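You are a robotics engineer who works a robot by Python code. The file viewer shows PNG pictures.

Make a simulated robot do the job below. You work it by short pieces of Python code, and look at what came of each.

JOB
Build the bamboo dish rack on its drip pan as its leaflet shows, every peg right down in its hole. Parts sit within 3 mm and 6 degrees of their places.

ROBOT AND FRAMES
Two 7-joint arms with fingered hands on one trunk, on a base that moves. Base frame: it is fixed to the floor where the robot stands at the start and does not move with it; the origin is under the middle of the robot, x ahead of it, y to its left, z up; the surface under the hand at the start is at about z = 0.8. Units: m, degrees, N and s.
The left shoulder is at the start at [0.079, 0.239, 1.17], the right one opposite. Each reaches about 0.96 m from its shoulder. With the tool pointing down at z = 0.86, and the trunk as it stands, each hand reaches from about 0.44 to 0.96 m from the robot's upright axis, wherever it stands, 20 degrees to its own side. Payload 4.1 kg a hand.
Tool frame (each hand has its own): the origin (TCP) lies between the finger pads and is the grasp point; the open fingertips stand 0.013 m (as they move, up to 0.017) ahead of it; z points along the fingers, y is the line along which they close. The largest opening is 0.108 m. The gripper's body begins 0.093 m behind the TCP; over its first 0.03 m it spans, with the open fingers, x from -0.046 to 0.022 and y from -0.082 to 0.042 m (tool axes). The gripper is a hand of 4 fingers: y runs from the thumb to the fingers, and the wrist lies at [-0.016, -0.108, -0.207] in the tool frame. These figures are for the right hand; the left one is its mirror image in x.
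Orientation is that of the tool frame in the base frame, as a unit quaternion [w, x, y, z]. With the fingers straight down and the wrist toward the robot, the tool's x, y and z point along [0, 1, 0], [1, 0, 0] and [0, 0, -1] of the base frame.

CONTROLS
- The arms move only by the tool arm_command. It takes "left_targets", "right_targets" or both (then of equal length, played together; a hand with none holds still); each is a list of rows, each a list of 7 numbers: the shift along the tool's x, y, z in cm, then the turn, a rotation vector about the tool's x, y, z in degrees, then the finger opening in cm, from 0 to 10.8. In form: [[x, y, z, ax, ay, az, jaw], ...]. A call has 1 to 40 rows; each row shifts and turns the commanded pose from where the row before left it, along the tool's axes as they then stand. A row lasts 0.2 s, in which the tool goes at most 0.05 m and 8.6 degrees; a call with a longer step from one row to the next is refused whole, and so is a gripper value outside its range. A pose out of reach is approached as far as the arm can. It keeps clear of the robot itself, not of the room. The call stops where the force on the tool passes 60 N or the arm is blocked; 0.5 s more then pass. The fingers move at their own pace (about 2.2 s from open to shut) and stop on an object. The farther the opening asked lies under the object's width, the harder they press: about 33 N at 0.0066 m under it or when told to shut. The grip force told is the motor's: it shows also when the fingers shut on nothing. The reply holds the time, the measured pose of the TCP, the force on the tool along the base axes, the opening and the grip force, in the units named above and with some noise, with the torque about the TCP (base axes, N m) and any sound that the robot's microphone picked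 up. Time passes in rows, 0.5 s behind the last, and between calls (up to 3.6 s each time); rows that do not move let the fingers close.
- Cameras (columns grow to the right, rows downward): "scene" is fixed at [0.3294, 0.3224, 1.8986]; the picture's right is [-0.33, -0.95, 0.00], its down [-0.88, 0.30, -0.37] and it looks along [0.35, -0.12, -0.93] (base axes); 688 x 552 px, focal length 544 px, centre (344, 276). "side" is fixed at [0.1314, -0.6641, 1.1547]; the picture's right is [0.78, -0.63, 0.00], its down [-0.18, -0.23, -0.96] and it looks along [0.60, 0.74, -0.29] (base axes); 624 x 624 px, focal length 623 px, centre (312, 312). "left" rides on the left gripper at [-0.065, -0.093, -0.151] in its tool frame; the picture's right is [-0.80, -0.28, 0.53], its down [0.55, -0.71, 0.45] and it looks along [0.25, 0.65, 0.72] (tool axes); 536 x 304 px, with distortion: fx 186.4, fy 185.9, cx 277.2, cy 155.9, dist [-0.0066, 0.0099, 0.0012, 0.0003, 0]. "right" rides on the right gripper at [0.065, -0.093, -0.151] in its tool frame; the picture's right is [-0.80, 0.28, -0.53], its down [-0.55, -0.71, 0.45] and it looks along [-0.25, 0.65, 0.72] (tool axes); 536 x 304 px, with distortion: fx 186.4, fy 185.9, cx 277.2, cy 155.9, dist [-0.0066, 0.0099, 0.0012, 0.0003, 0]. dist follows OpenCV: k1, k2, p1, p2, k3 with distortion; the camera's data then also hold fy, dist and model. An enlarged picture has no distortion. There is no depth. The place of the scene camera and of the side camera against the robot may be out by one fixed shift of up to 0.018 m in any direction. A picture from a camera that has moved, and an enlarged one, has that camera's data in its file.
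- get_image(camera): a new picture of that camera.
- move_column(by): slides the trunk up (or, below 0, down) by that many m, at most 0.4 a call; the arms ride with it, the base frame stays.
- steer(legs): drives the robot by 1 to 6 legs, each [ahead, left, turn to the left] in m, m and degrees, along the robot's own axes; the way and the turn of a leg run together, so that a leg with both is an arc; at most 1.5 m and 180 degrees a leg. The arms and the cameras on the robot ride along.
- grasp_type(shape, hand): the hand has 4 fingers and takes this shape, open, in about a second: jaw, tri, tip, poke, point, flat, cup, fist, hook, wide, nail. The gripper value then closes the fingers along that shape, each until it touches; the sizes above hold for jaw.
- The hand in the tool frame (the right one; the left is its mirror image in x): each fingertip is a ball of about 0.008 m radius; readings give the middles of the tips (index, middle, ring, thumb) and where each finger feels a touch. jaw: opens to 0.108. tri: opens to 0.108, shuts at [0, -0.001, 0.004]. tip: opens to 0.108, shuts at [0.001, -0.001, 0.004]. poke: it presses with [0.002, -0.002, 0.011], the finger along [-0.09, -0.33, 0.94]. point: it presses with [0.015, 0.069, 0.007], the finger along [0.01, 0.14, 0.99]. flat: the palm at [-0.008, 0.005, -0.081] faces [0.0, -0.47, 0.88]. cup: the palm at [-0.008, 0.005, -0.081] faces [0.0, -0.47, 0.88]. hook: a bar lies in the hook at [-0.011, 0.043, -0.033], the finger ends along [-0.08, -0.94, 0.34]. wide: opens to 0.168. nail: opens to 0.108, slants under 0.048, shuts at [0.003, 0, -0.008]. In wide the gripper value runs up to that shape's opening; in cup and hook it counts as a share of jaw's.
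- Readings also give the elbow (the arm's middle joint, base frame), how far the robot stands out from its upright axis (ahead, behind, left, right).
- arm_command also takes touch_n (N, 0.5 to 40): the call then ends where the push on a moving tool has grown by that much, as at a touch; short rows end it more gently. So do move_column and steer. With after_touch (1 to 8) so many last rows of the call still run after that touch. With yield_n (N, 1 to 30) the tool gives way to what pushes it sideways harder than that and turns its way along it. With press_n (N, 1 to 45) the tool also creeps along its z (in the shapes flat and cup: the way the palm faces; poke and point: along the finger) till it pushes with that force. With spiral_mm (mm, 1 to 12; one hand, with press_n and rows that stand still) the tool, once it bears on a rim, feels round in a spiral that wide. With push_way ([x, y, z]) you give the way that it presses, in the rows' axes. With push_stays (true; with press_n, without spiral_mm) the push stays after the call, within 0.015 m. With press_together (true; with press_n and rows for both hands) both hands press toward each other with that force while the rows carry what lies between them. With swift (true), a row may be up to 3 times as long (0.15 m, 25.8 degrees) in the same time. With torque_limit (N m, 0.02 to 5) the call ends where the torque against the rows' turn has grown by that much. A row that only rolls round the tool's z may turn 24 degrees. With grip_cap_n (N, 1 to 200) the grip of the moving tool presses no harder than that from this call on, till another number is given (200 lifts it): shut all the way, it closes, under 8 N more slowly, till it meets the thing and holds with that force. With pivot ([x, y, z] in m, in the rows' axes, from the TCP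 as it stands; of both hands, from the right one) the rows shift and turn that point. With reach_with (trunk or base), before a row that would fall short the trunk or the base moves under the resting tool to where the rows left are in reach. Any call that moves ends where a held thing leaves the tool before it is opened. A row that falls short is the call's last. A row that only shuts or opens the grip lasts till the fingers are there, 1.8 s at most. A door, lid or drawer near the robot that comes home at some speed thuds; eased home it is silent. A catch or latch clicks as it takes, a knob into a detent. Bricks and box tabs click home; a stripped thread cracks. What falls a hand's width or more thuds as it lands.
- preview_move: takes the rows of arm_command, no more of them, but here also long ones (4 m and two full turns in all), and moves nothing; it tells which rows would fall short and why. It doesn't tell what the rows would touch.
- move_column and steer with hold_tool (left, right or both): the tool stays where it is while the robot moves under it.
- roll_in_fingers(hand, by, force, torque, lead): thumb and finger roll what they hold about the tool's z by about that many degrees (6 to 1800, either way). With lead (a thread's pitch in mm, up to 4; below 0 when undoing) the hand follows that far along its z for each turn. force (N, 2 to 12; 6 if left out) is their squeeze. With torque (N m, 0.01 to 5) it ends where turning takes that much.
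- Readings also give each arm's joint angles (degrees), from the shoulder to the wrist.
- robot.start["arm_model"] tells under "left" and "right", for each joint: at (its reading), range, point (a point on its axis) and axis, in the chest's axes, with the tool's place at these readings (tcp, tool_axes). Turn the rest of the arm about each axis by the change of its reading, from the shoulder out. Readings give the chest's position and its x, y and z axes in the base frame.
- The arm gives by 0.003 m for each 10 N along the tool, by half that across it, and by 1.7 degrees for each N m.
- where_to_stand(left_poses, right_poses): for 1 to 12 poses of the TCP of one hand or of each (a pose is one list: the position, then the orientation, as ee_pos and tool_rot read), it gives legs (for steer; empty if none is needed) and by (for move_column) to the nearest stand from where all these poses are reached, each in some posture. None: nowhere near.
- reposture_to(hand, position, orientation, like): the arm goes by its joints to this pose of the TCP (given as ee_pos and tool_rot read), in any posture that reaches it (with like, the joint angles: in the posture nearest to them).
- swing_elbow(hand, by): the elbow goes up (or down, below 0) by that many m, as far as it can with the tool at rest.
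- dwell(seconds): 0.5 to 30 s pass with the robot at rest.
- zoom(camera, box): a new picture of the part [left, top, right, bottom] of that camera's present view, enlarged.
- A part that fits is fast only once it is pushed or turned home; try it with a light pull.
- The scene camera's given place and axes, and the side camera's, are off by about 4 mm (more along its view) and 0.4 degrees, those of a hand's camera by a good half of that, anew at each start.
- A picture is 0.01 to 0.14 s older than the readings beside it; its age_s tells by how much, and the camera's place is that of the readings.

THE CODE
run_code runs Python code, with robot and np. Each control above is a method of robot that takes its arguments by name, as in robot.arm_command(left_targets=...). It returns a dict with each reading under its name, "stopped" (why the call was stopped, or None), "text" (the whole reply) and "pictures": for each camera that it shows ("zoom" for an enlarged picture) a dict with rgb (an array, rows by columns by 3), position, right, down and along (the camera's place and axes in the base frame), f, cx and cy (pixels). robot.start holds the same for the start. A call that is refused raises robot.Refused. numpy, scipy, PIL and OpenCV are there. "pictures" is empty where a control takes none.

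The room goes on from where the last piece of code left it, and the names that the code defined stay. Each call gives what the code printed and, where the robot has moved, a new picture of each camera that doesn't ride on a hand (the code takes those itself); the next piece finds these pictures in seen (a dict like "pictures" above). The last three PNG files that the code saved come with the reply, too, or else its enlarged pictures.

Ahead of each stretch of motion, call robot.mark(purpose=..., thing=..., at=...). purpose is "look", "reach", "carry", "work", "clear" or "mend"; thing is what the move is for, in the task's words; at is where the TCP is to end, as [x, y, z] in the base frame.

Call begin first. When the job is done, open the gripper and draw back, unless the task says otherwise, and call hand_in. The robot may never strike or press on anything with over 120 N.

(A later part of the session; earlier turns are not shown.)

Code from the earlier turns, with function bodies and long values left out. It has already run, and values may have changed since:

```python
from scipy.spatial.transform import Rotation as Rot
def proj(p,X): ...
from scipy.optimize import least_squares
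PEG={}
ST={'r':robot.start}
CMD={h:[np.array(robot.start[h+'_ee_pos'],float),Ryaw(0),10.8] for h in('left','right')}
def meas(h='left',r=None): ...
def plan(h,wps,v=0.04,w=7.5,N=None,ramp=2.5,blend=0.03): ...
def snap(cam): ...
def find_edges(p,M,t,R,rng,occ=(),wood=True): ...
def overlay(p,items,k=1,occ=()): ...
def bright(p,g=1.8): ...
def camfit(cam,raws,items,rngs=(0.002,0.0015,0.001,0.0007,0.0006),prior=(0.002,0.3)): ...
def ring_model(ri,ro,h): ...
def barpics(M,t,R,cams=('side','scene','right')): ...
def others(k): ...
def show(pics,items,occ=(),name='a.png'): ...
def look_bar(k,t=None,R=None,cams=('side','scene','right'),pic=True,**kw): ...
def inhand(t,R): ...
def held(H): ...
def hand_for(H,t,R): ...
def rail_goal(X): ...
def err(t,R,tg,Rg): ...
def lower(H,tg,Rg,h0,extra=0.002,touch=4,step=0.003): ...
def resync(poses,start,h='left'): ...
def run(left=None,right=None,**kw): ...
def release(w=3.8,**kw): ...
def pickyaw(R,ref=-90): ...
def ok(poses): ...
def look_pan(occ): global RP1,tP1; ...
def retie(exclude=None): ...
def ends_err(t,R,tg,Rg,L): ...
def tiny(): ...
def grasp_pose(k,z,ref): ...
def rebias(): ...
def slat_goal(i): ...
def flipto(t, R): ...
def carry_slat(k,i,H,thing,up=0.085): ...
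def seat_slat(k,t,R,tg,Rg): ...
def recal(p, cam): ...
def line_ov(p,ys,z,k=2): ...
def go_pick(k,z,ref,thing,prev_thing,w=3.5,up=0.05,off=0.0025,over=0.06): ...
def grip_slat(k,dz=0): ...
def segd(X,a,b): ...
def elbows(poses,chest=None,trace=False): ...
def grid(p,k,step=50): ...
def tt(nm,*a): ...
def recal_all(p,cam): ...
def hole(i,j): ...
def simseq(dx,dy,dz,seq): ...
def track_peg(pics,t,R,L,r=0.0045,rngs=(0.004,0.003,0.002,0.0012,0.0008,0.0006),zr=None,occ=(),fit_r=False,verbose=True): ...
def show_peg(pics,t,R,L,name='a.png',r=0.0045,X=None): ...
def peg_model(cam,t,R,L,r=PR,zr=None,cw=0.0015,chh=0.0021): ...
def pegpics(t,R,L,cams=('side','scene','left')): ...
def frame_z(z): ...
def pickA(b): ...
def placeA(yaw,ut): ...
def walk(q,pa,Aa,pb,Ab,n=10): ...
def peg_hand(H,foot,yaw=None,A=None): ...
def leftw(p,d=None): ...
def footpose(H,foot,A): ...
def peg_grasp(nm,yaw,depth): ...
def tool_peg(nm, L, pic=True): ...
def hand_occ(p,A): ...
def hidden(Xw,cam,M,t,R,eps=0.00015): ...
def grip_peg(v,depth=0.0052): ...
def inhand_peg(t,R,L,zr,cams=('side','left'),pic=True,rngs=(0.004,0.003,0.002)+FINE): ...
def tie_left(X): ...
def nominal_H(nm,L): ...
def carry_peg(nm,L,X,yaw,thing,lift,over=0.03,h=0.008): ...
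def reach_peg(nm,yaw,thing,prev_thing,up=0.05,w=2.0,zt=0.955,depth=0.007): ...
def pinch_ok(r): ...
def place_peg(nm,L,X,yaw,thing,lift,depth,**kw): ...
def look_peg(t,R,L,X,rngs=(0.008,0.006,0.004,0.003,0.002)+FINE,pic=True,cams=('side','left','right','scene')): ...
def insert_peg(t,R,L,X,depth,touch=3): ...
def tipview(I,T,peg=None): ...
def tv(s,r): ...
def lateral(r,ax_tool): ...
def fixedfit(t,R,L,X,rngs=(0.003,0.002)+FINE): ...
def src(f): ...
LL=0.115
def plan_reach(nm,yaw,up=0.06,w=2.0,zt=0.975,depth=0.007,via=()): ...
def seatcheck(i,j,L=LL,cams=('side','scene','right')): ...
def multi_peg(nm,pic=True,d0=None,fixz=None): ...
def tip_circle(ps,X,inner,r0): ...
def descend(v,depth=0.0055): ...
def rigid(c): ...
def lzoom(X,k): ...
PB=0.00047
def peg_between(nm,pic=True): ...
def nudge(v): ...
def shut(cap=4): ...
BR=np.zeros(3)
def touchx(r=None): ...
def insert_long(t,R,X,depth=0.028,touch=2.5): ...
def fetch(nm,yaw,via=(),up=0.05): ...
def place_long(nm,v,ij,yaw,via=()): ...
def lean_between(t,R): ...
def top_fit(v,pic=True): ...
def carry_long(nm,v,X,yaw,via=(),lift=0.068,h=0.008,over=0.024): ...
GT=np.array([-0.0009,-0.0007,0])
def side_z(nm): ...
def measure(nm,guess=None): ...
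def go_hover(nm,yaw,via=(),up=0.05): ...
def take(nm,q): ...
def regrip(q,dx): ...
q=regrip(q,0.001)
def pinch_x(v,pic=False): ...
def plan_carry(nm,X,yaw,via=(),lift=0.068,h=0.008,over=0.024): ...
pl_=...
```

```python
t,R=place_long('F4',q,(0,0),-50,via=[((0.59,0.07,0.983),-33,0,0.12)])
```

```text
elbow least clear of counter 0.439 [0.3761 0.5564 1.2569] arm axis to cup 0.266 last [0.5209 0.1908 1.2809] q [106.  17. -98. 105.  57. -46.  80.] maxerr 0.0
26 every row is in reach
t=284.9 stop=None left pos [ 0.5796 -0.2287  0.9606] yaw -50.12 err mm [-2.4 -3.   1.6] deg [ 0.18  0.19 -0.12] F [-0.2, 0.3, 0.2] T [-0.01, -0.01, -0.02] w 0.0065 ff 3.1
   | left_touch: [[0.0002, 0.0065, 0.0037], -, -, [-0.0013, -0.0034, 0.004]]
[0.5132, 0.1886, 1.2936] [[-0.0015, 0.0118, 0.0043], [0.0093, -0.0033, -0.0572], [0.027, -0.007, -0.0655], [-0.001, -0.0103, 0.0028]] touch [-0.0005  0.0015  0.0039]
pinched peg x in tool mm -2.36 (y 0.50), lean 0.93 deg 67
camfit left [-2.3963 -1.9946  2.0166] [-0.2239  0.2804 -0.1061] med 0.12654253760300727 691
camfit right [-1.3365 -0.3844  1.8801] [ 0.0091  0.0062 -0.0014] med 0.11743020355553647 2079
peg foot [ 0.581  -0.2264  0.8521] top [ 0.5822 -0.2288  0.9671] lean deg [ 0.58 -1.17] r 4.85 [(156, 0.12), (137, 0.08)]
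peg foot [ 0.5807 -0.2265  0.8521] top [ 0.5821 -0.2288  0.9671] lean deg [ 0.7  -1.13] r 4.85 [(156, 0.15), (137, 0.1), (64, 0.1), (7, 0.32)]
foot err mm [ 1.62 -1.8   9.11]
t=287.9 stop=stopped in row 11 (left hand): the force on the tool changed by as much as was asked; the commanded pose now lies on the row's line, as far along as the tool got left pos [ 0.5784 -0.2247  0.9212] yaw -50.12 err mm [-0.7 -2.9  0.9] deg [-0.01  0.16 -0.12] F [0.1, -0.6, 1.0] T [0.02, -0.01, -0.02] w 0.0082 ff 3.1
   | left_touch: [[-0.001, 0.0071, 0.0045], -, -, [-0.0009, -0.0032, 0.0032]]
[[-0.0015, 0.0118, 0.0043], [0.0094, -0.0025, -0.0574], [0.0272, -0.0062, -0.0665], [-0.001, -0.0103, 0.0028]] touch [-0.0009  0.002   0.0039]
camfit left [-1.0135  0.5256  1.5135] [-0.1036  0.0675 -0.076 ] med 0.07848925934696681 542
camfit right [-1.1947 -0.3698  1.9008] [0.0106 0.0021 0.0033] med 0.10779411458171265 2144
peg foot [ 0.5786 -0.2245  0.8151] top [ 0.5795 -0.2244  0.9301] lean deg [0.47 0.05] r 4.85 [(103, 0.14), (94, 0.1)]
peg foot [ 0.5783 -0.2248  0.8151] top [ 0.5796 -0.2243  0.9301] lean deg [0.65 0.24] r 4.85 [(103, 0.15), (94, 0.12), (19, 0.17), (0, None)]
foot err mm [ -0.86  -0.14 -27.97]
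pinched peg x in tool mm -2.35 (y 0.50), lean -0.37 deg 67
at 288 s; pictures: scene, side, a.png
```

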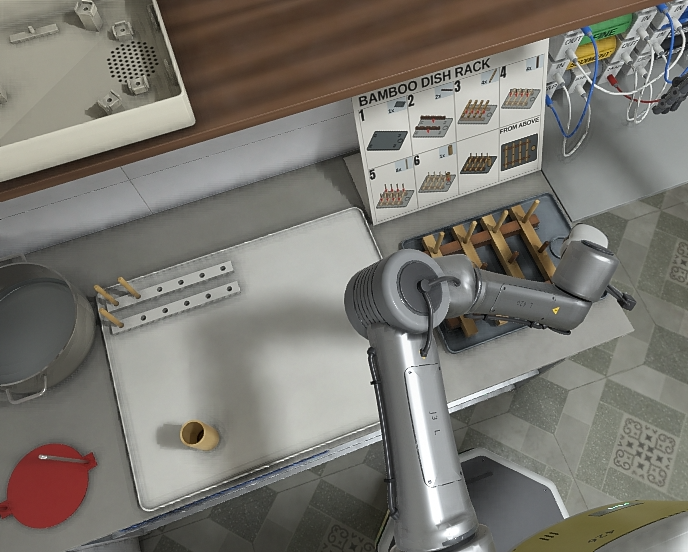

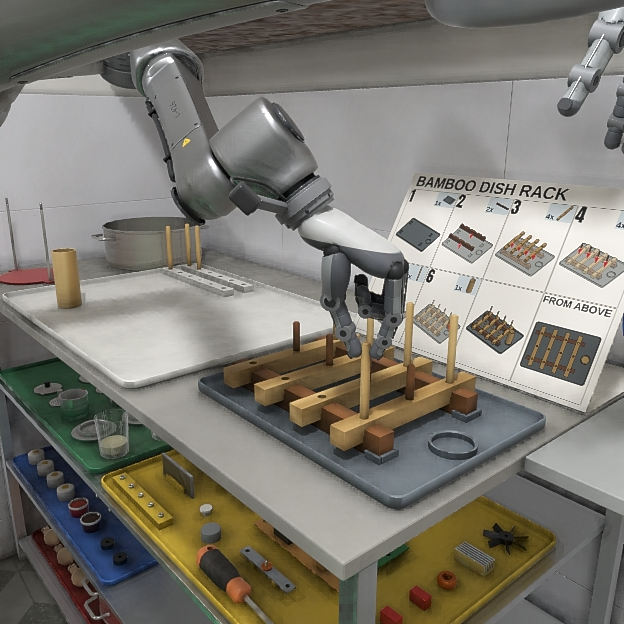

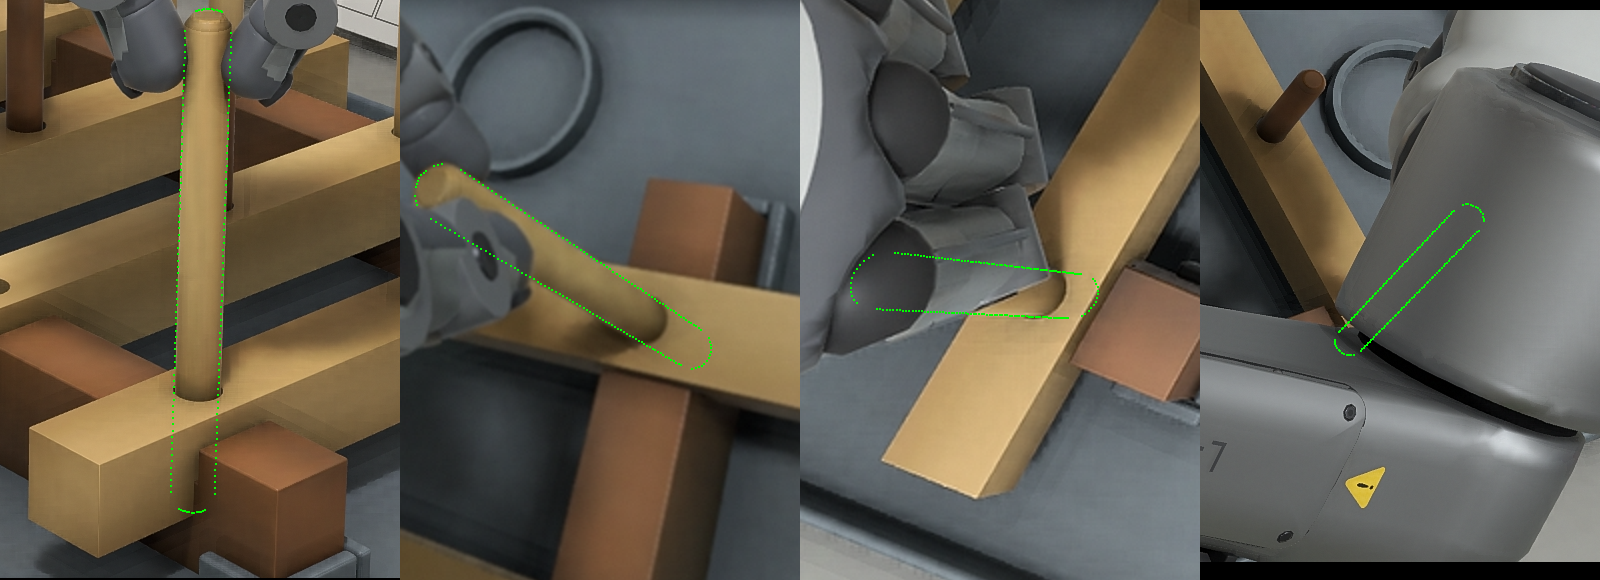

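```python
GT=np.array([-0.0012,-0.0008,0])
def take(nm,q):
    assert abs(q[0])<0.006 and abs(q[1])<0.006 and 0.014<q[2]<0.023
    r=descend(q,0.0052); assert not r['stopped']; q=measure(nm,GT)
    if abs(q[0]-GT[0])>0.0004 or abs(q[1]-GT[1])>0.0015: nudge(q); q=measure(nm,GT)
    if abs(q[0]-GT[0])<0.0005:
        c=shut(3.2); x=pinch_x(q,pic=True); return q,c,x
    return q,None,None
q=go_hover('B4',5)
t,R=seatcheck(0,0,cams=('side','scene'))
q,c,x=take('B4',q)
```

```text
elbow least clear of counter 0.415 [0.4167 0.5237 1.235 ] arm axis to cup 0.281 last [0.4167 0.5237 1.235 ] q [  84.   68. -105.   57.  110.  -34.    9.] maxerr 0.0
27 every row is in reach
t=289.5 stop=None left pos [ 0.5784 -0.2249  0.9211] yaw -50.12 err mm [-0.7 -3.1  0.5] deg [-0.01  0.16 -0.12] F [0.0, -0.1, -0.4] T [0.01, 0.0, 0.02] w 0.0197 ff 0.0
   | left_mean force: [0.08, -0.06, 0.14]
   | right_mean force: [0.07, 0.01, -0.02]
t=296.0 stop=None left pos [0.8416 0.6053 0.9393] yaw 4.94 err mm [-2.8 -3.6  1.5] deg [-0.01  0.32 -0.06] F [-0.4, -0.1, 0.3] T [-0.01, 0.02, 0.02] w 0.0197 ff 0.1
[0.4095, 0.5316, 1.2482]
side shift [-0.51  0.62] fit 0.06 0.10 69 top by side [ 1.7 -0.1 20.7]
top fit mm [ 0.48  0.63 20.67] 36 arc 11 367
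peg foot [ 0.5788 -0.2244  0.8151] top [ 0.5788 -0.2249  0.9301] lean deg [-0.02 -0.26] r 4.85 [(120, 0.16), (121, 0.1)]
hole 0 0 foot err mm [ -0.31   0.3  -27.9 ]
t=297.3 stop=None left pos [0.8443 0.6058 0.9143] yaw 4.94 err mm [-1.4 -4.9  2.4] deg [-0.01  0.32 -0.06] F [0.4, -0.7, 0.4] T [0.02, 0.03, 0.0] w 0.0197 ff 0.1
side shift [-1.83 -0.64] fit 0.05 0.06 69 top by side [ 0.7 -1.8 -5.5]
top fit mm [-0.67 -1.2  -5.5 ] 37 arc 13 434
t=297.8 stop=None left pos [0.8437 0.6094 0.9129] yaw 4.94 err mm [-1.6 -1.8  1. ] deg [-0.01  0.32 -0.06] F [0.1, 0.0, 1.6] T [-0.03, -0.01, 0.0] w 0.0197 ff 0.1
side shift [-0.74 -0.09] fit 0.03 0.07 69 top by side [-2.3 -2.5 -6.4]
top fit mm [-2.29 -0.88 -6.37] 43 arc 13 574
at 298 s; pictures: scene, side, a.png, b.png, c.png
```

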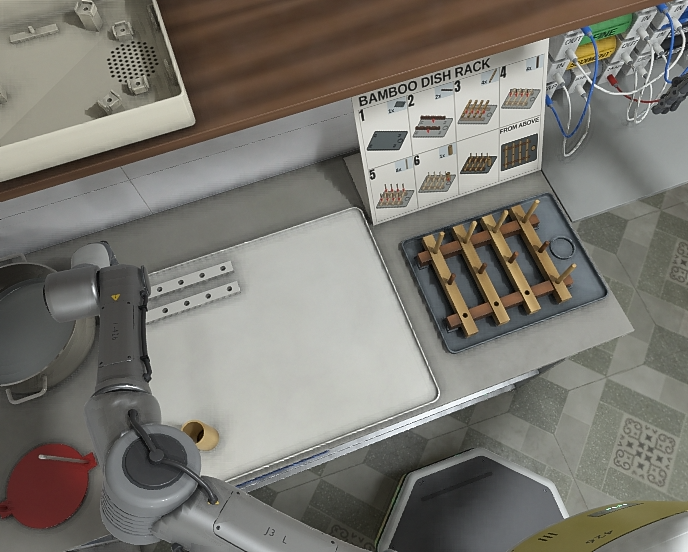

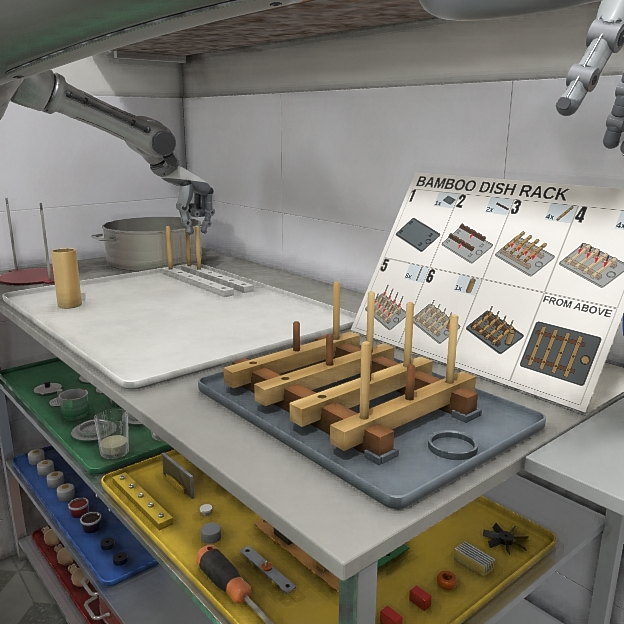

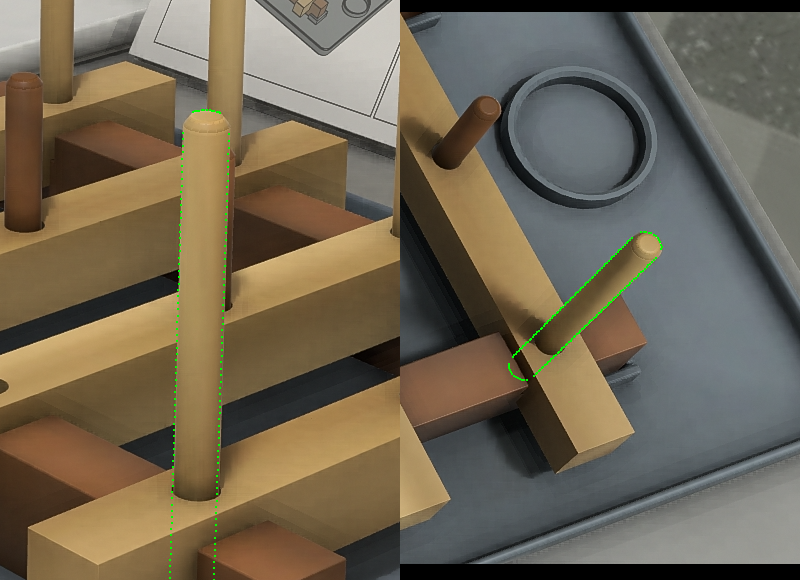

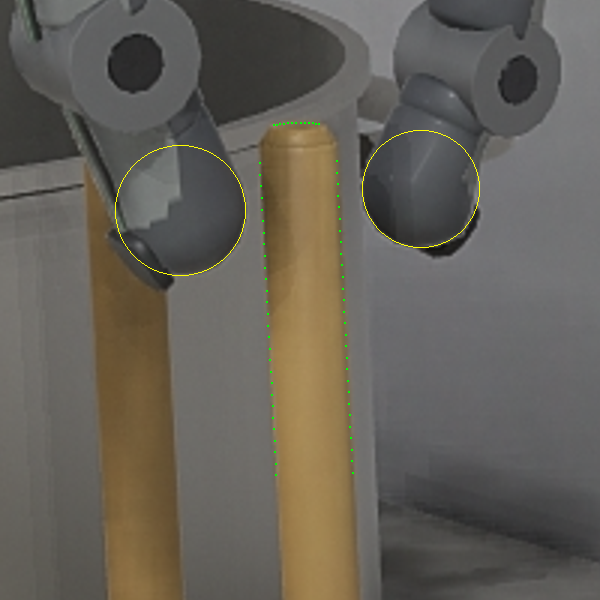

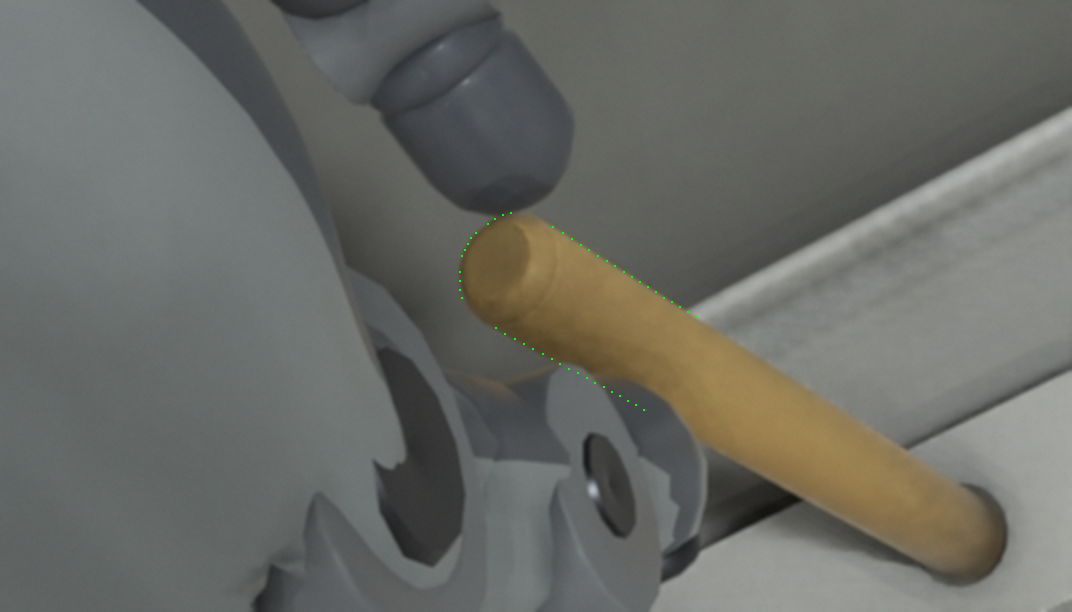

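```python
nudge(q+[0.00025,0,0]); q=measure('B4',GT)
if abs(q[0]-GT[0])<0.0006: c=shut(3.2); x=pinch_x(q,pic=True)
```

```text
t=298.3 stop=None left pos [0.8431 0.608  0.9121] yaw 4.94 err mm [-2.2 -2.3  0.2] deg [-0.01  0.32 -0.06] F [-0.3, 0.2, -0.1] T [0.03, 0.03, -0.01] w 0.0197 ff 0.0
side shift [-0.47  0.4 ] fit 0.07 0.03 69 top by side [-0.8 -2.  -6.6]
top fit mm [-1.13 -0.65 -6.6 ] 39 arc 13 469
t=299.4 stop=None left pos [0.8431 0.6081 0.9122] yaw 4.94 err mm [-2.2 -2.2  0.3] deg [-0.01  0.32 -0.06] F [0.3, -0.1, -0.2] T [0.03, 0.01, 0.01] w 0.008 ff 2.7
   | left_mean force: [0.01, -0.2, 0.17]
   | left_touch: [[0.0, 0.0037, 0.004], -, -, [0.0007, -0.0062, 0.0029]]
   | right_mean force: [0.01, -0.08, 0.05]
[[-0.0018, 0.0104, 0.0041], [0.0098, -0.0037, -0.0537], [0.0269, -0.0083, -0.0622], [-0.0009, -0.0131, 0.0023]] [[0.0, 0.0037, 0.004], None, None, [0.0007, -0.0062, 0.0029]]
mean touch mm [ 0.35 -1.25  3.45]
pinched peg x in tool mm -1.12 (y -1.60), lean -0.89 deg 67
at 299 s; pictures: scene, side, c.png, b.png
```

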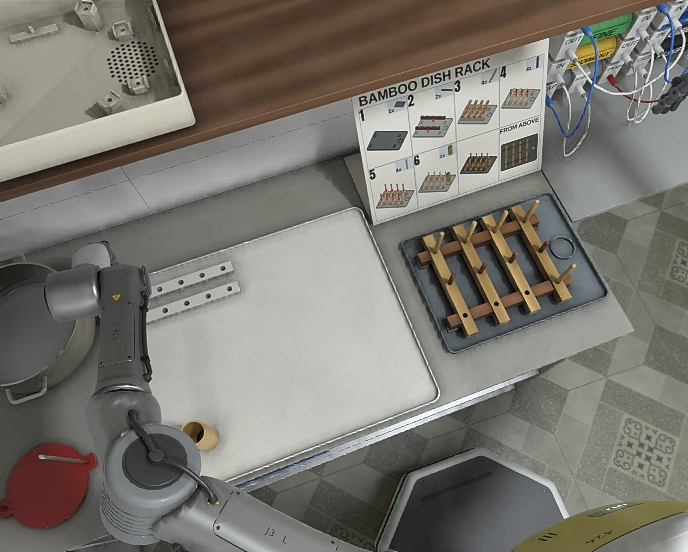

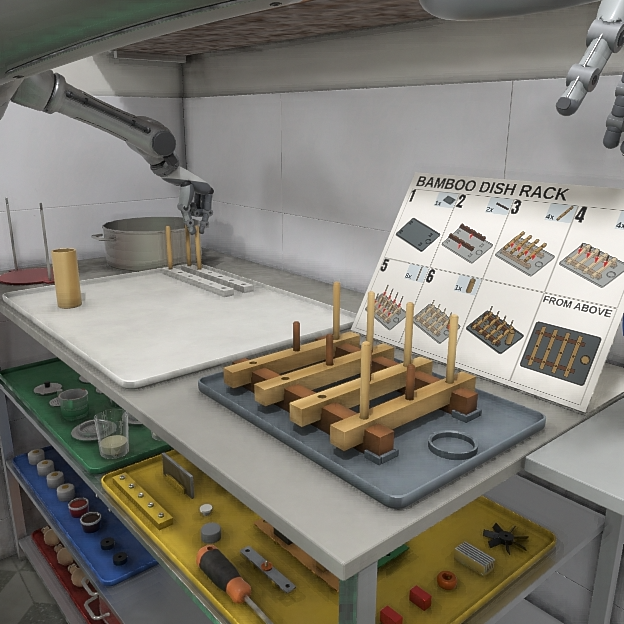

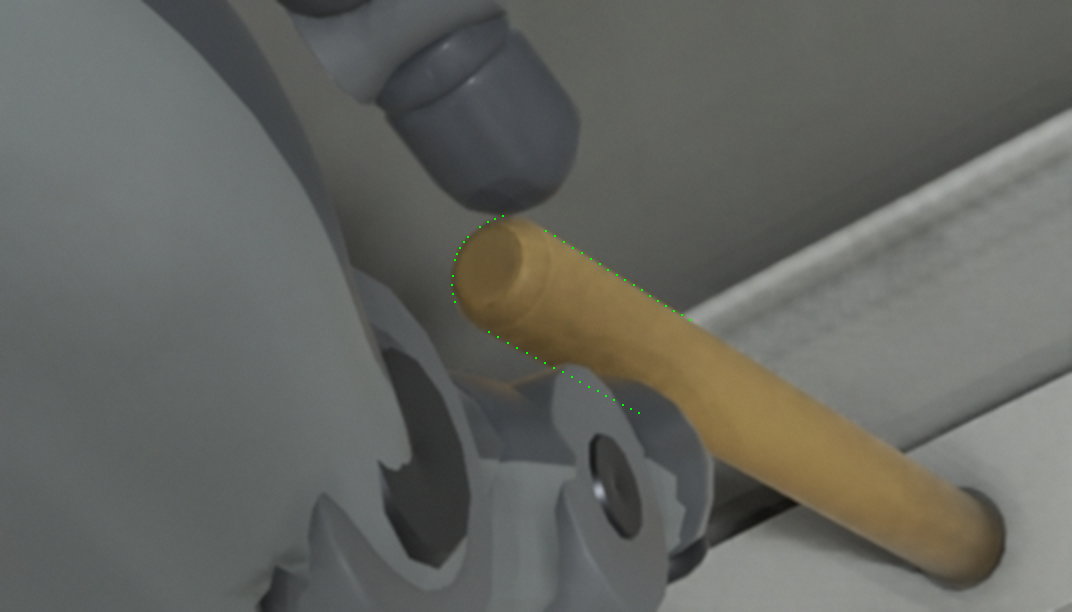

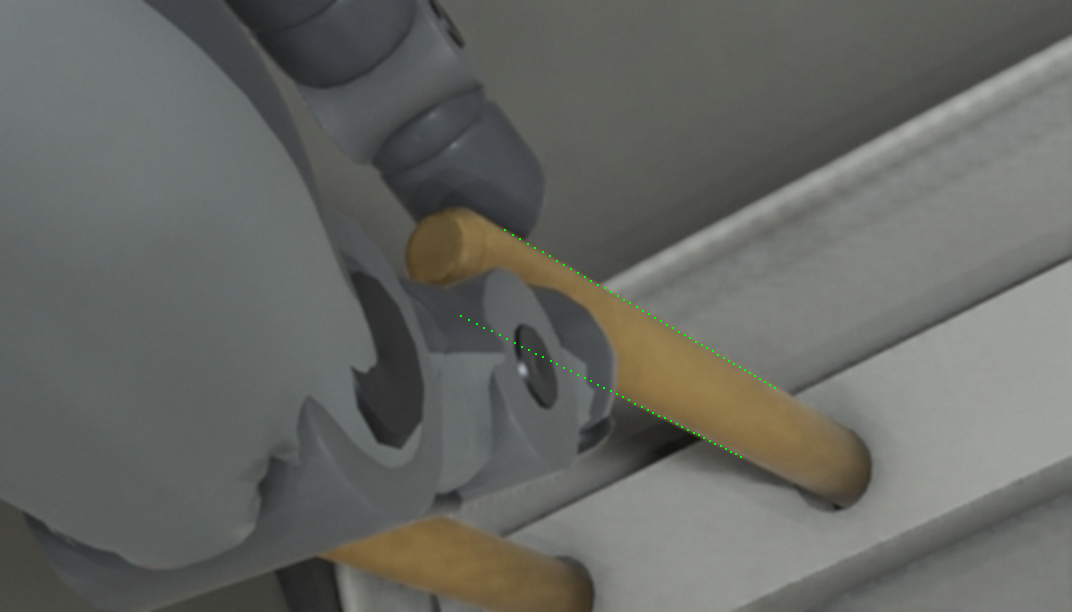

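```python
q[2]=-0.0059; q=regrip(q+[0.0003,0,0],0.0009)
if -0.0022<q[0]<-0.0011: c=shut(3.2); x=pinch_x(q,True)
```

```text
t=300.9 stop=None left pos [0.8424 0.6086 0.9141] yaw 4.94 err mm [-2.8 -2.6  2.2] deg [-0.01  0.32 -0.06] F [1.1, 0.3, -0.1] T [0.0, -0.03, -0.04] w 0.0169 ff 0.0
top fit mm [-1.51 -2.07 -5.88] 33 arc 13 576
t=302.2 stop=None left pos [0.8422 0.6092 0.9143] yaw 4.94 err mm [-3.  -2.   2.4] deg [-0.01  0.32 -0.06] F [-0.6, -0.4, 1.0] T [-0.04, 0.03, -0.01] w 0.0049 ff 3.0
   | left_mean force: [0.35, -0.04, 0.11]
   | left_touch: [[-0.0011, 0.0055, 0.0045], -, -, [0.0006, -0.0052, 0.0036]]
   | right_mean force: [0.21, 0.23, -0.13]
[[-0.0017, 0.0114, 0.0047], [0.0099, -0.0033, -0.0559], [0.0267, -0.0066, -0.0643], [-0.0006, -0.012, 0.0027]] [[-0.0011, 0.0055, 0.0045], None, None, [0.0006, -0.0052, 0.0036]]
mean touch mm [-0.25  0.15  4.05]
pinched peg x in tool mm -2.73 (y -0.55), lean 1.12 deg 67
at 302 s; pictures: scene, side, c.png, b.png
```

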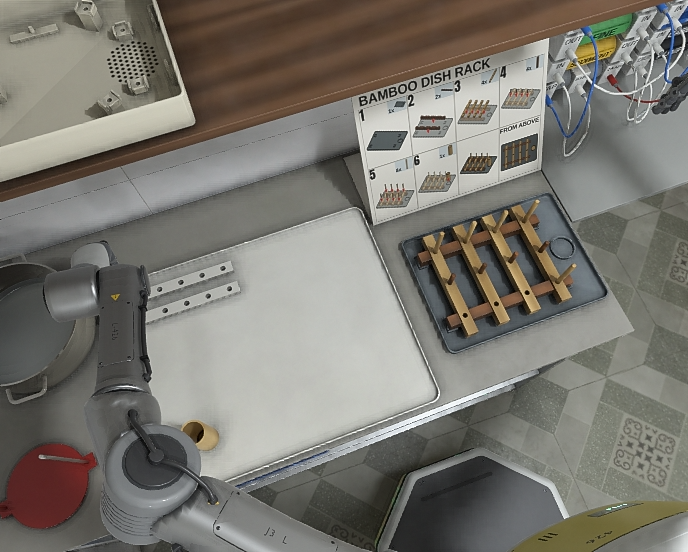

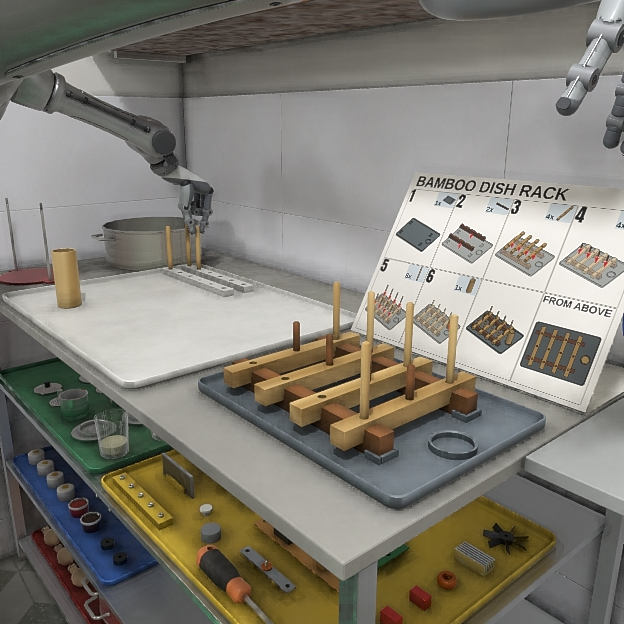

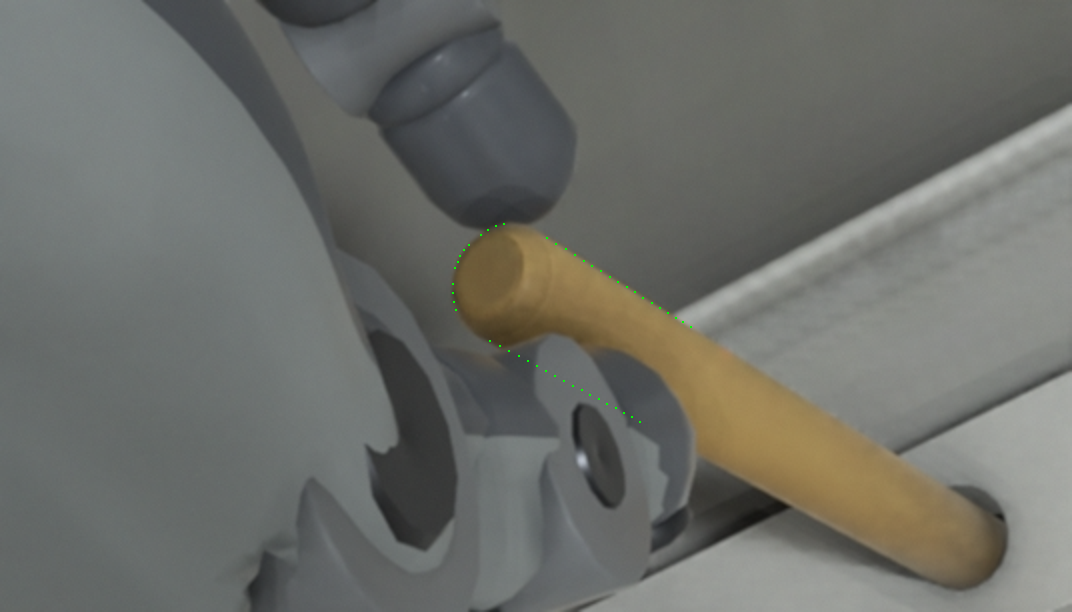

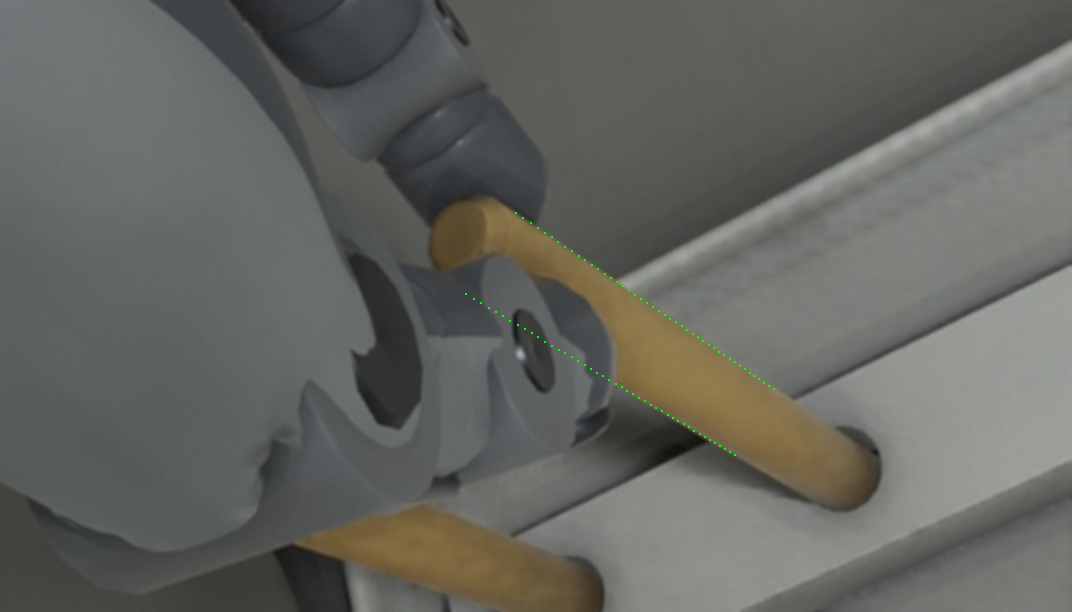

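```python
t,R=place_long('B4',q,(1,0),-45,via=[((0.585,0.07,0.982),-32,0,0.12)])
```

```text
elbow least clear of counter 0.407 [0.4221 0.5219 1.2268] arm axis to cup 0.268 last [0.5266 0.2558 1.2781] q [102.  26. -99. 115.  50. -51.  86.] maxerr 0.0
25 every row is in reach
t=308.5 stop=None left pos [ 0.5802 -0.1585  0.9579] yaw -44.72 err mm [-1.4 -3.5  1.2] deg [-0.04  0.11  0.28] F [0.3, 0.2, 0.2] T [-0.01, 0.0, -0.02] w 0.0065 ff 3.3
   | left_touch: [[-0.0009, 0.0051, 0.0035], -, -, [-0.0006, -0.0056, 0.0031]]
[0.5212, 0.2517, 1.2972] [[-0.0012, 0.01, 0.0034], [0.0087, -0.0035, -0.0585], [0.0275, -0.007, -0.066], [-0.0006, -0.012, 0.0027]] touch [-0.0008 -0.0002  0.0033]
pinched peg x in tool mm -2.82 (y -1.25), lean 0.53 deg 68
camfit left [-0.3673 -0.8883  2.4405] [-0.1863  0.1805 -0.0441] med 0.14092175119981556 1133
camfit right [-1.2744 -0.6606  2.0002] [-0.0035 -0.0081 -0.0161] med 0.10447258303007684 2390
peg foot [ 0.5799 -0.1561  0.8506] top [ 0.5797 -0.1572  0.9655] lean deg [-0.12 -0.55] r 4.85 [(157, 0.12), (140, 0.09)]
peg foot [ 0.58   -0.1561  0.8505] top [ 0.5798 -0.1572  0.9655] lean deg [-0.1  -0.54] r 4.85 [(156, 0.11), (142, 0.09), (135, 0.09), (4, 0.09)]
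foot err mm [ 2.15 -1.79  7.45]
t=311.7 stop=stopped in row 11 (left hand): the force on the tool changed by as much as was asked; the commanded pose now lies on the row's line, as far along as the tool got left pos [ 0.5772 -0.1543  0.922 ] yaw -44.72 err mm [-2.4 -2.1  2.2] deg [0.04 0.2  0.28] F [0.6, 0.1, 1.6] T [-0.02, 0.02, 0.03] w 0.006 ff 3.5
   | left_touch: [[-0.0005, 0.0052, 0.0036], -, -, [-0.0002, -0.0041, 0.003]]
[[-0.0012, 0.01, 0.0034], [0.0087, -0.0035, -0.0585], [0.0275, -0.007, -0.066], [-0.0006, -0.012, 0.0027]] touch [-0.0003  0.0005  0.0033]
camfit left [-1.0491  0.3396  1.5552] [-0.0598  0.1556 -0.1471] med 0.08052186858557535 927
camfit right [-1.213  -0.7427  2.0658] [-0.0124 -0.0164 -0.0172] med 0.10432074387276541 2324
peg foot [ 0.5773 -0.154   0.8151] top [ 0.5782 -0.1543  0.9301] lean deg [ 0.45 -0.15] r 4.85 [(109, 0.16), (91, 0.09)]
peg foot [ 0.5776 -0.154   0.8152] top [ 0.578  -0.1543  0.9302] lean deg [ 0.18 -0.14] r 4.85 [(109, 0.16), (91, 0.1), (85, 0.12), (0, None)]
foot err mm [ -0.24   0.32 -27.91]
pinched peg x in tool mm -2.80 (y -1.25), lean -0.06 deg 65
at 312 s; pictures: scene, side, a.png
```

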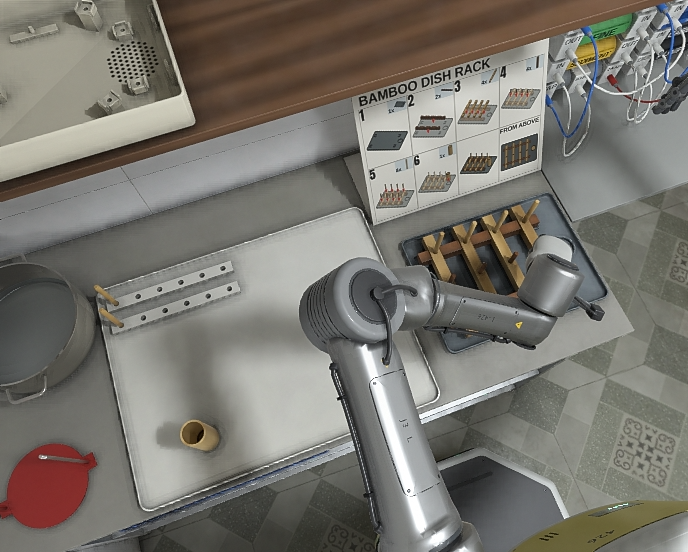

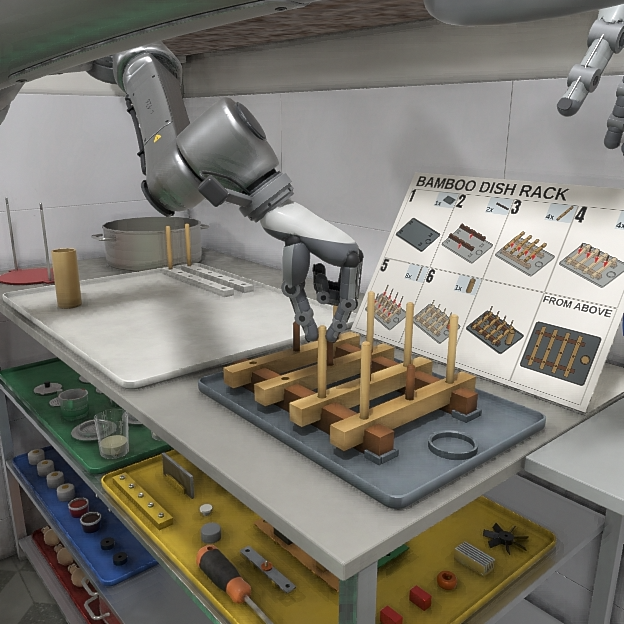

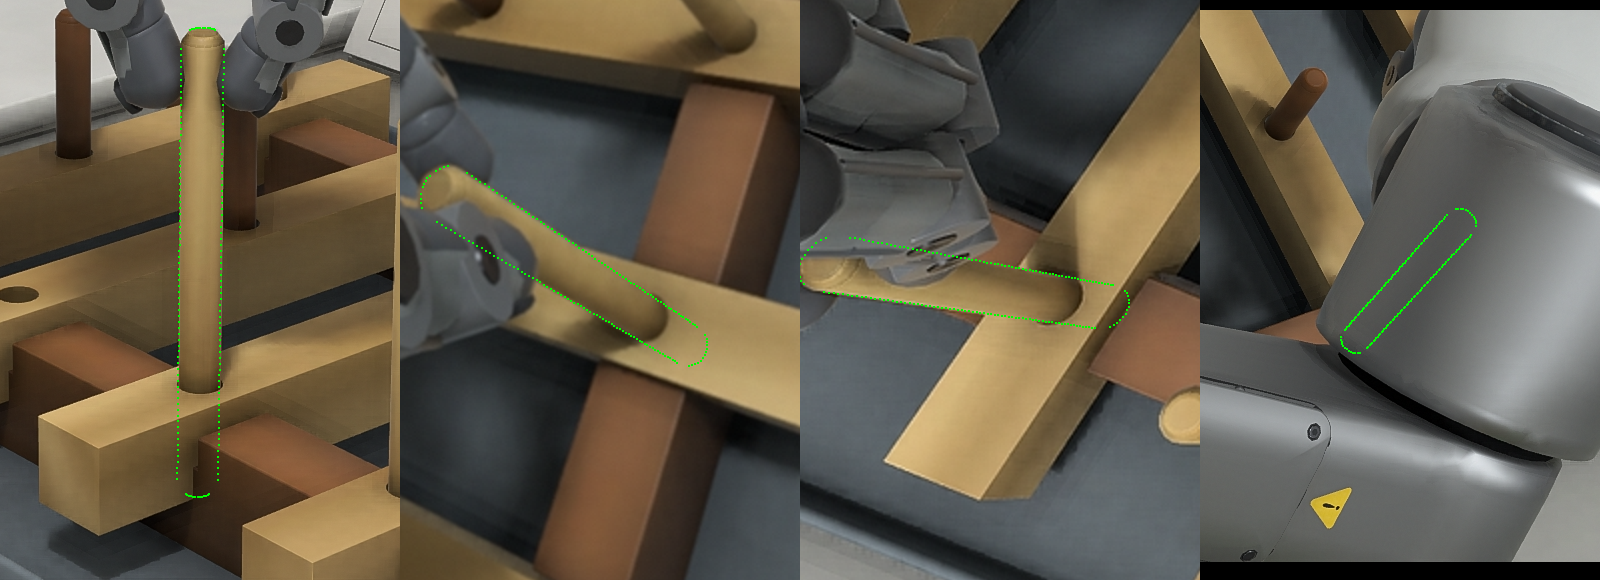

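```python
GT=np.array([-0.0016,-0.0011,0]); PRE=np.array([0.0025,-0.0003,0.001]); BR=np.array([0.0015,-0.0018,0])
def take(nm,q):
    assert abs(q[0])<0.006 and abs(q[1])<0.006 and 0.014<q[2]<0.023
    r=descend(q,0.0052); assert not r['stopped']; q=measure(nm,GT)
    if abs(q[0]-GT[0])>0.00055 or abs(q[1]-GT[1])>0.0018: nudge(q); q=measure(nm,GT)
    if abs(q[0]-GT[0])<0.0006:
        c=shut(3.2); x=pinch_x(q,pic=True); return q,c,x
    return q,None,None
q=go_hover('F5',5)
t,R=seatcheck(1,0,cams=('side','scene'))
q,c,x=take('F5',q)
```

```text
elbow least clear of counter 0.432 [0.3767 0.5547 1.2499] arm axis to cup 0.283 last [0.3767 0.5547 1.2499] q [  84.   75. -108.   64.  113.  -31.    4.] maxerr 0.0
26 every row is in reach
t=313.2 stop=None left pos [ 0.5765 -0.1552  0.9207] yaw -44.72 err mm [-3.1 -3.   0.2] deg [0.04 0.2  0.28] F [-0.2, 0.0, 0.4] T [0.04, 0.02, 0.01] w 0.0178 ff 0.0
   | left_mean force: [-0.04, -0.07, 0.3]
   | right_mean force: [-0.07, -0.02, -0.09]
t=319.6 stop=None left pos [0.7897 0.6525 0.9369] yaw 5.19 err mm [-4.9 -2.6 -0.2] deg [0.15 0.17 0.19] F [-0.4, 0.3, 0.5] T [-0.04, 0.02, -0.04] w 0.018 ff 0.1
[0.3693, 0.5623, 1.2667]
side shift [0.5  0.36] fit 0.09 0.06 69 top by side [-0.2 -0.3 18. ]
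top fit mm [-1.46  0.33 17.97] 41 arc 13 803
peg foot [ 0.5774 -0.1538  0.8152] top [ 0.5773 -0.1548  0.9302] lean deg [-0.04 -0.48] r 4.85 [(121, 0.13), (121, 0.16)]
hole 1 0 foot err mm [ -0.44   0.46 -27.92]
t=320.8 stop=None left pos [0.7928 0.6535 0.9147] yaw 5.19 err mm [-3.2 -1.8  0.7] deg [0.15 0.17 0.19] F [-0.1, -0.8, -0.1] T [0.02, 0.03, -0.04] w 0.018 ff 0.0
side shift [-0.11 -0.62] fit 0.03 0.05 69 top by side [-1.2 -3.1 -5. ]
top fit mm [-1.87 -2.19 -5.04] 35 arc 13 460
t=322.1 stop=None left pos [0.7929 0.6534 0.9148] yaw 5.19 err mm [-3.1 -1.9  0.8] deg [0.15 0.17 0.19] F [0.1, -0.2, -0.6] T [-0.01, -0.02, 0.03] w 0.0035 ff 2.8
   | left_mean force: [-0.07, -0.13, 0.11]
   | left_touch: [[-0.0023, 0.0049, 0.0065], -, -, [-0.0011, -0.0053, 0.0035]]
   | right_mean force: [-0.1, -0.18, -0.15]
[[-0.0008, 0.0104, 0.0047], [0.0097, -0.0038, -0.056], [0.0266, -0.0066, -0.0653], [-0.0011, -0.0104, 0.0037]] [[-0.0023, 0.0049, 0.0065], None, None, [-0.0011, -0.0053, 0.0035]]
mean touch mm [-1.7 -0.2  5. ]
pinched peg x in tool mm -3.01 (y -0.25), lean 1.17 deg 67
at 322 s; pictures: scene, side, a.png, c.png, b.png
```

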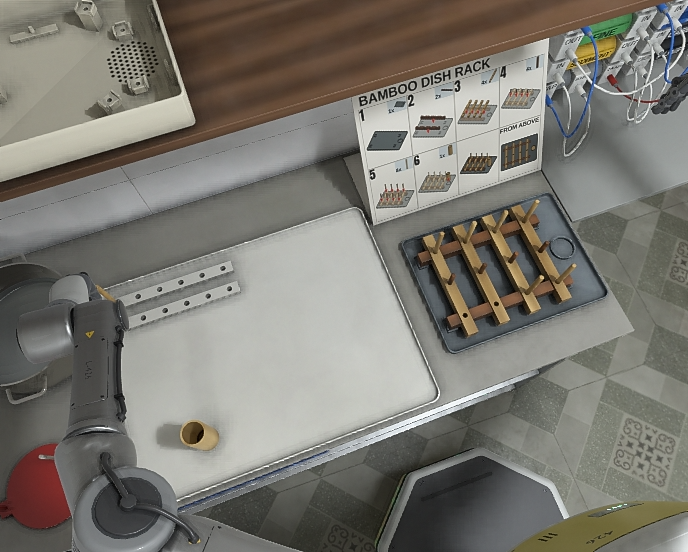

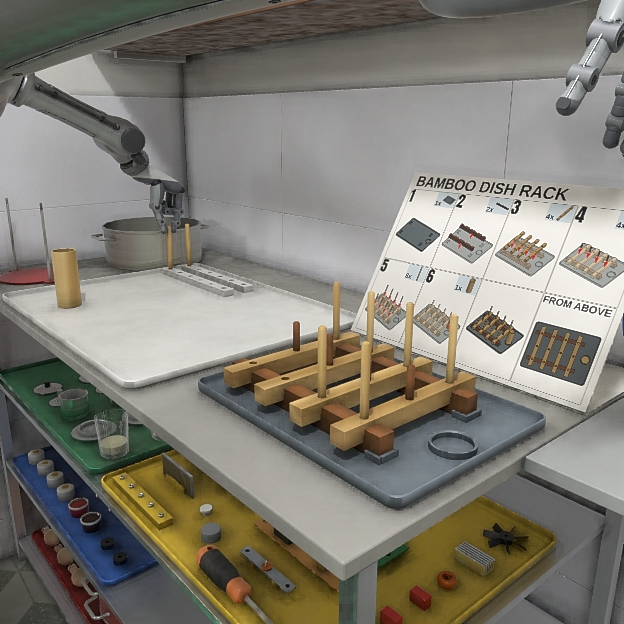

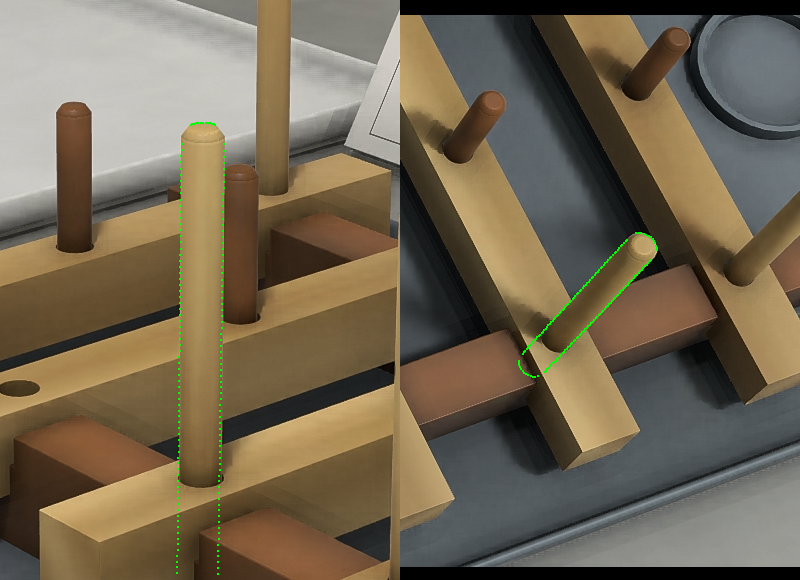

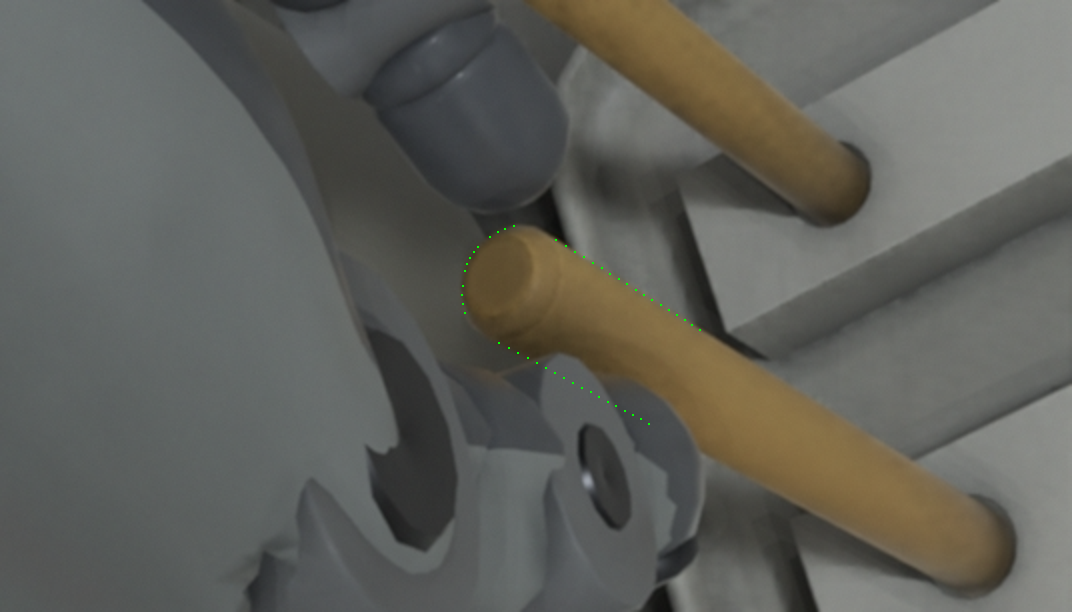

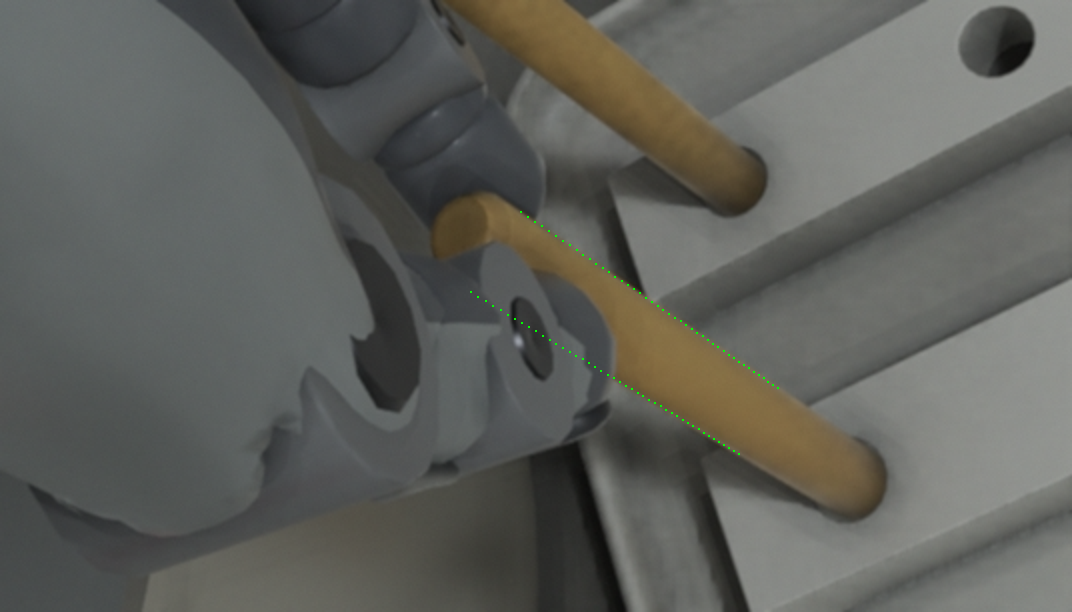

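```python
t,R=place_long('F5',q,(2,0),-42,via=[((0.585,0.09,0.982),-32,0,0.12)])
```

```text
elbow least clear of counter 0.426 [0.382  0.5557 1.2445] arm axis to cup 0.272 last [0.5188 0.321  1.283 ] q [ 100.   36. -101.  124.   47.  -52.   88.] maxerr 0.0
24 every row is in reach
t=328.0 stop=None left pos [ 0.5784 -0.0894  0.9594] yaw -41.74 err mm [-1.2 -4.4  0.4] deg [-0.2   0.16  0.26] F [-0.4, -0.2, -0.4] T [-0.04, 0.0, -0.01] w 0.0035 ff 3.3
   | left_touch: [[-0.0009, 0.0048, 0.0047], -, -, [0.0003, -0.0049, 0.0043]]
[0.5187, 0.3145, 1.2951] [[-0.0007, 0.0107, 0.0057], [0.01, -0.0044, -0.0561], [0.0268, -0.0063, -0.0658], [-0.0014, -0.0104, 0.0032]] touch [-0.0003 -0.0001  0.0045]
pinched peg x in tool mm -2.83 (y -0.10), lean 1.39 deg 67
camfit left [-0.8052  0.0253  1.7946] [-0.2693  0.2644 -0.0329] med 0.11496765838875203 1163
camfit right [-1.0523 -0.6782  2.1595] [-0.0041 -0.0255 -0.015 ] med 0.10032074886735333 2694
peg foot [ 0.5749 -0.086   0.851 ] top [ 0.5782 -0.0897  0.9659] lean deg [ 1.67 -1.89] r 4.85 [(156, 0.05), (147, 0.07)]
peg foot [ 0.5751 -0.086   0.851 ] top [ 0.5782 -0.0897  0.9659] lean deg [ 1.56 -1.83] r 4.85 [(156, 0.07), (147, 0.07), (147, 0.14), (0, None)]
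foot err mm [-1.5  -1.6   7.89]
t=330.9 stop=stopped in row 11 (left hand): the force on the tool changed by as much as was asked; the commanded pose now lies on the row's line, as far along as the tool got left pos [ 0.5749 -0.0831  0.9249] yaw -41.58 err mm [-3.3 -3.1  3.3] deg [ 0.17 -0.05  0.42] F [0.5, 0.6, 0.4] T [-0.03, -0.04, 0.02] w 0.0012 ff 3.4
   | left_touch: [[-0.0007, 0.005, 0.0054], -, -, [-0.0006, -0.0052, 0.004]]
[[-0.0007, 0.0107, 0.0057], [0.0098, -0.003, -0.058], [0.0268, -0.0063, -0.0658], [0.0003, -0.0116, 0.0042]] touch [-0.0006 -0.0001  0.0047]
camfit left [-0.2738 -0.0245  1.4717] [-0.1225  0.1493 -0.024 ] med 0.09904732289817839 1006
camfit right [-1.2156 -0.6734  2.009 ] [-0.0087 -0.0106 -0.0124] med 0.10139545129355246 2657
peg foot [ 0.5763 -0.0847  0.8152] top [ 0.5765 -0.083   0.9302] lean deg [0.1  0.87] r 4.85 [(113, 0.08), (94, 0.1)]
peg foot [ 0.5764 -0.0847  0.8152] top [ 0.5765 -0.083   0.9302] lean deg [0.06 0.85] r 4.85 [(113, 0.09), (94, 0.09), (95, 0.04), (0, None)]
foot err mm [ -0.22  -0.3  -27.9 ]
pinched peg x in tool mm -2.74 (y -0.70), lean -1.01 deg 67
at 331 s; pictures: scene, side, a.png
```

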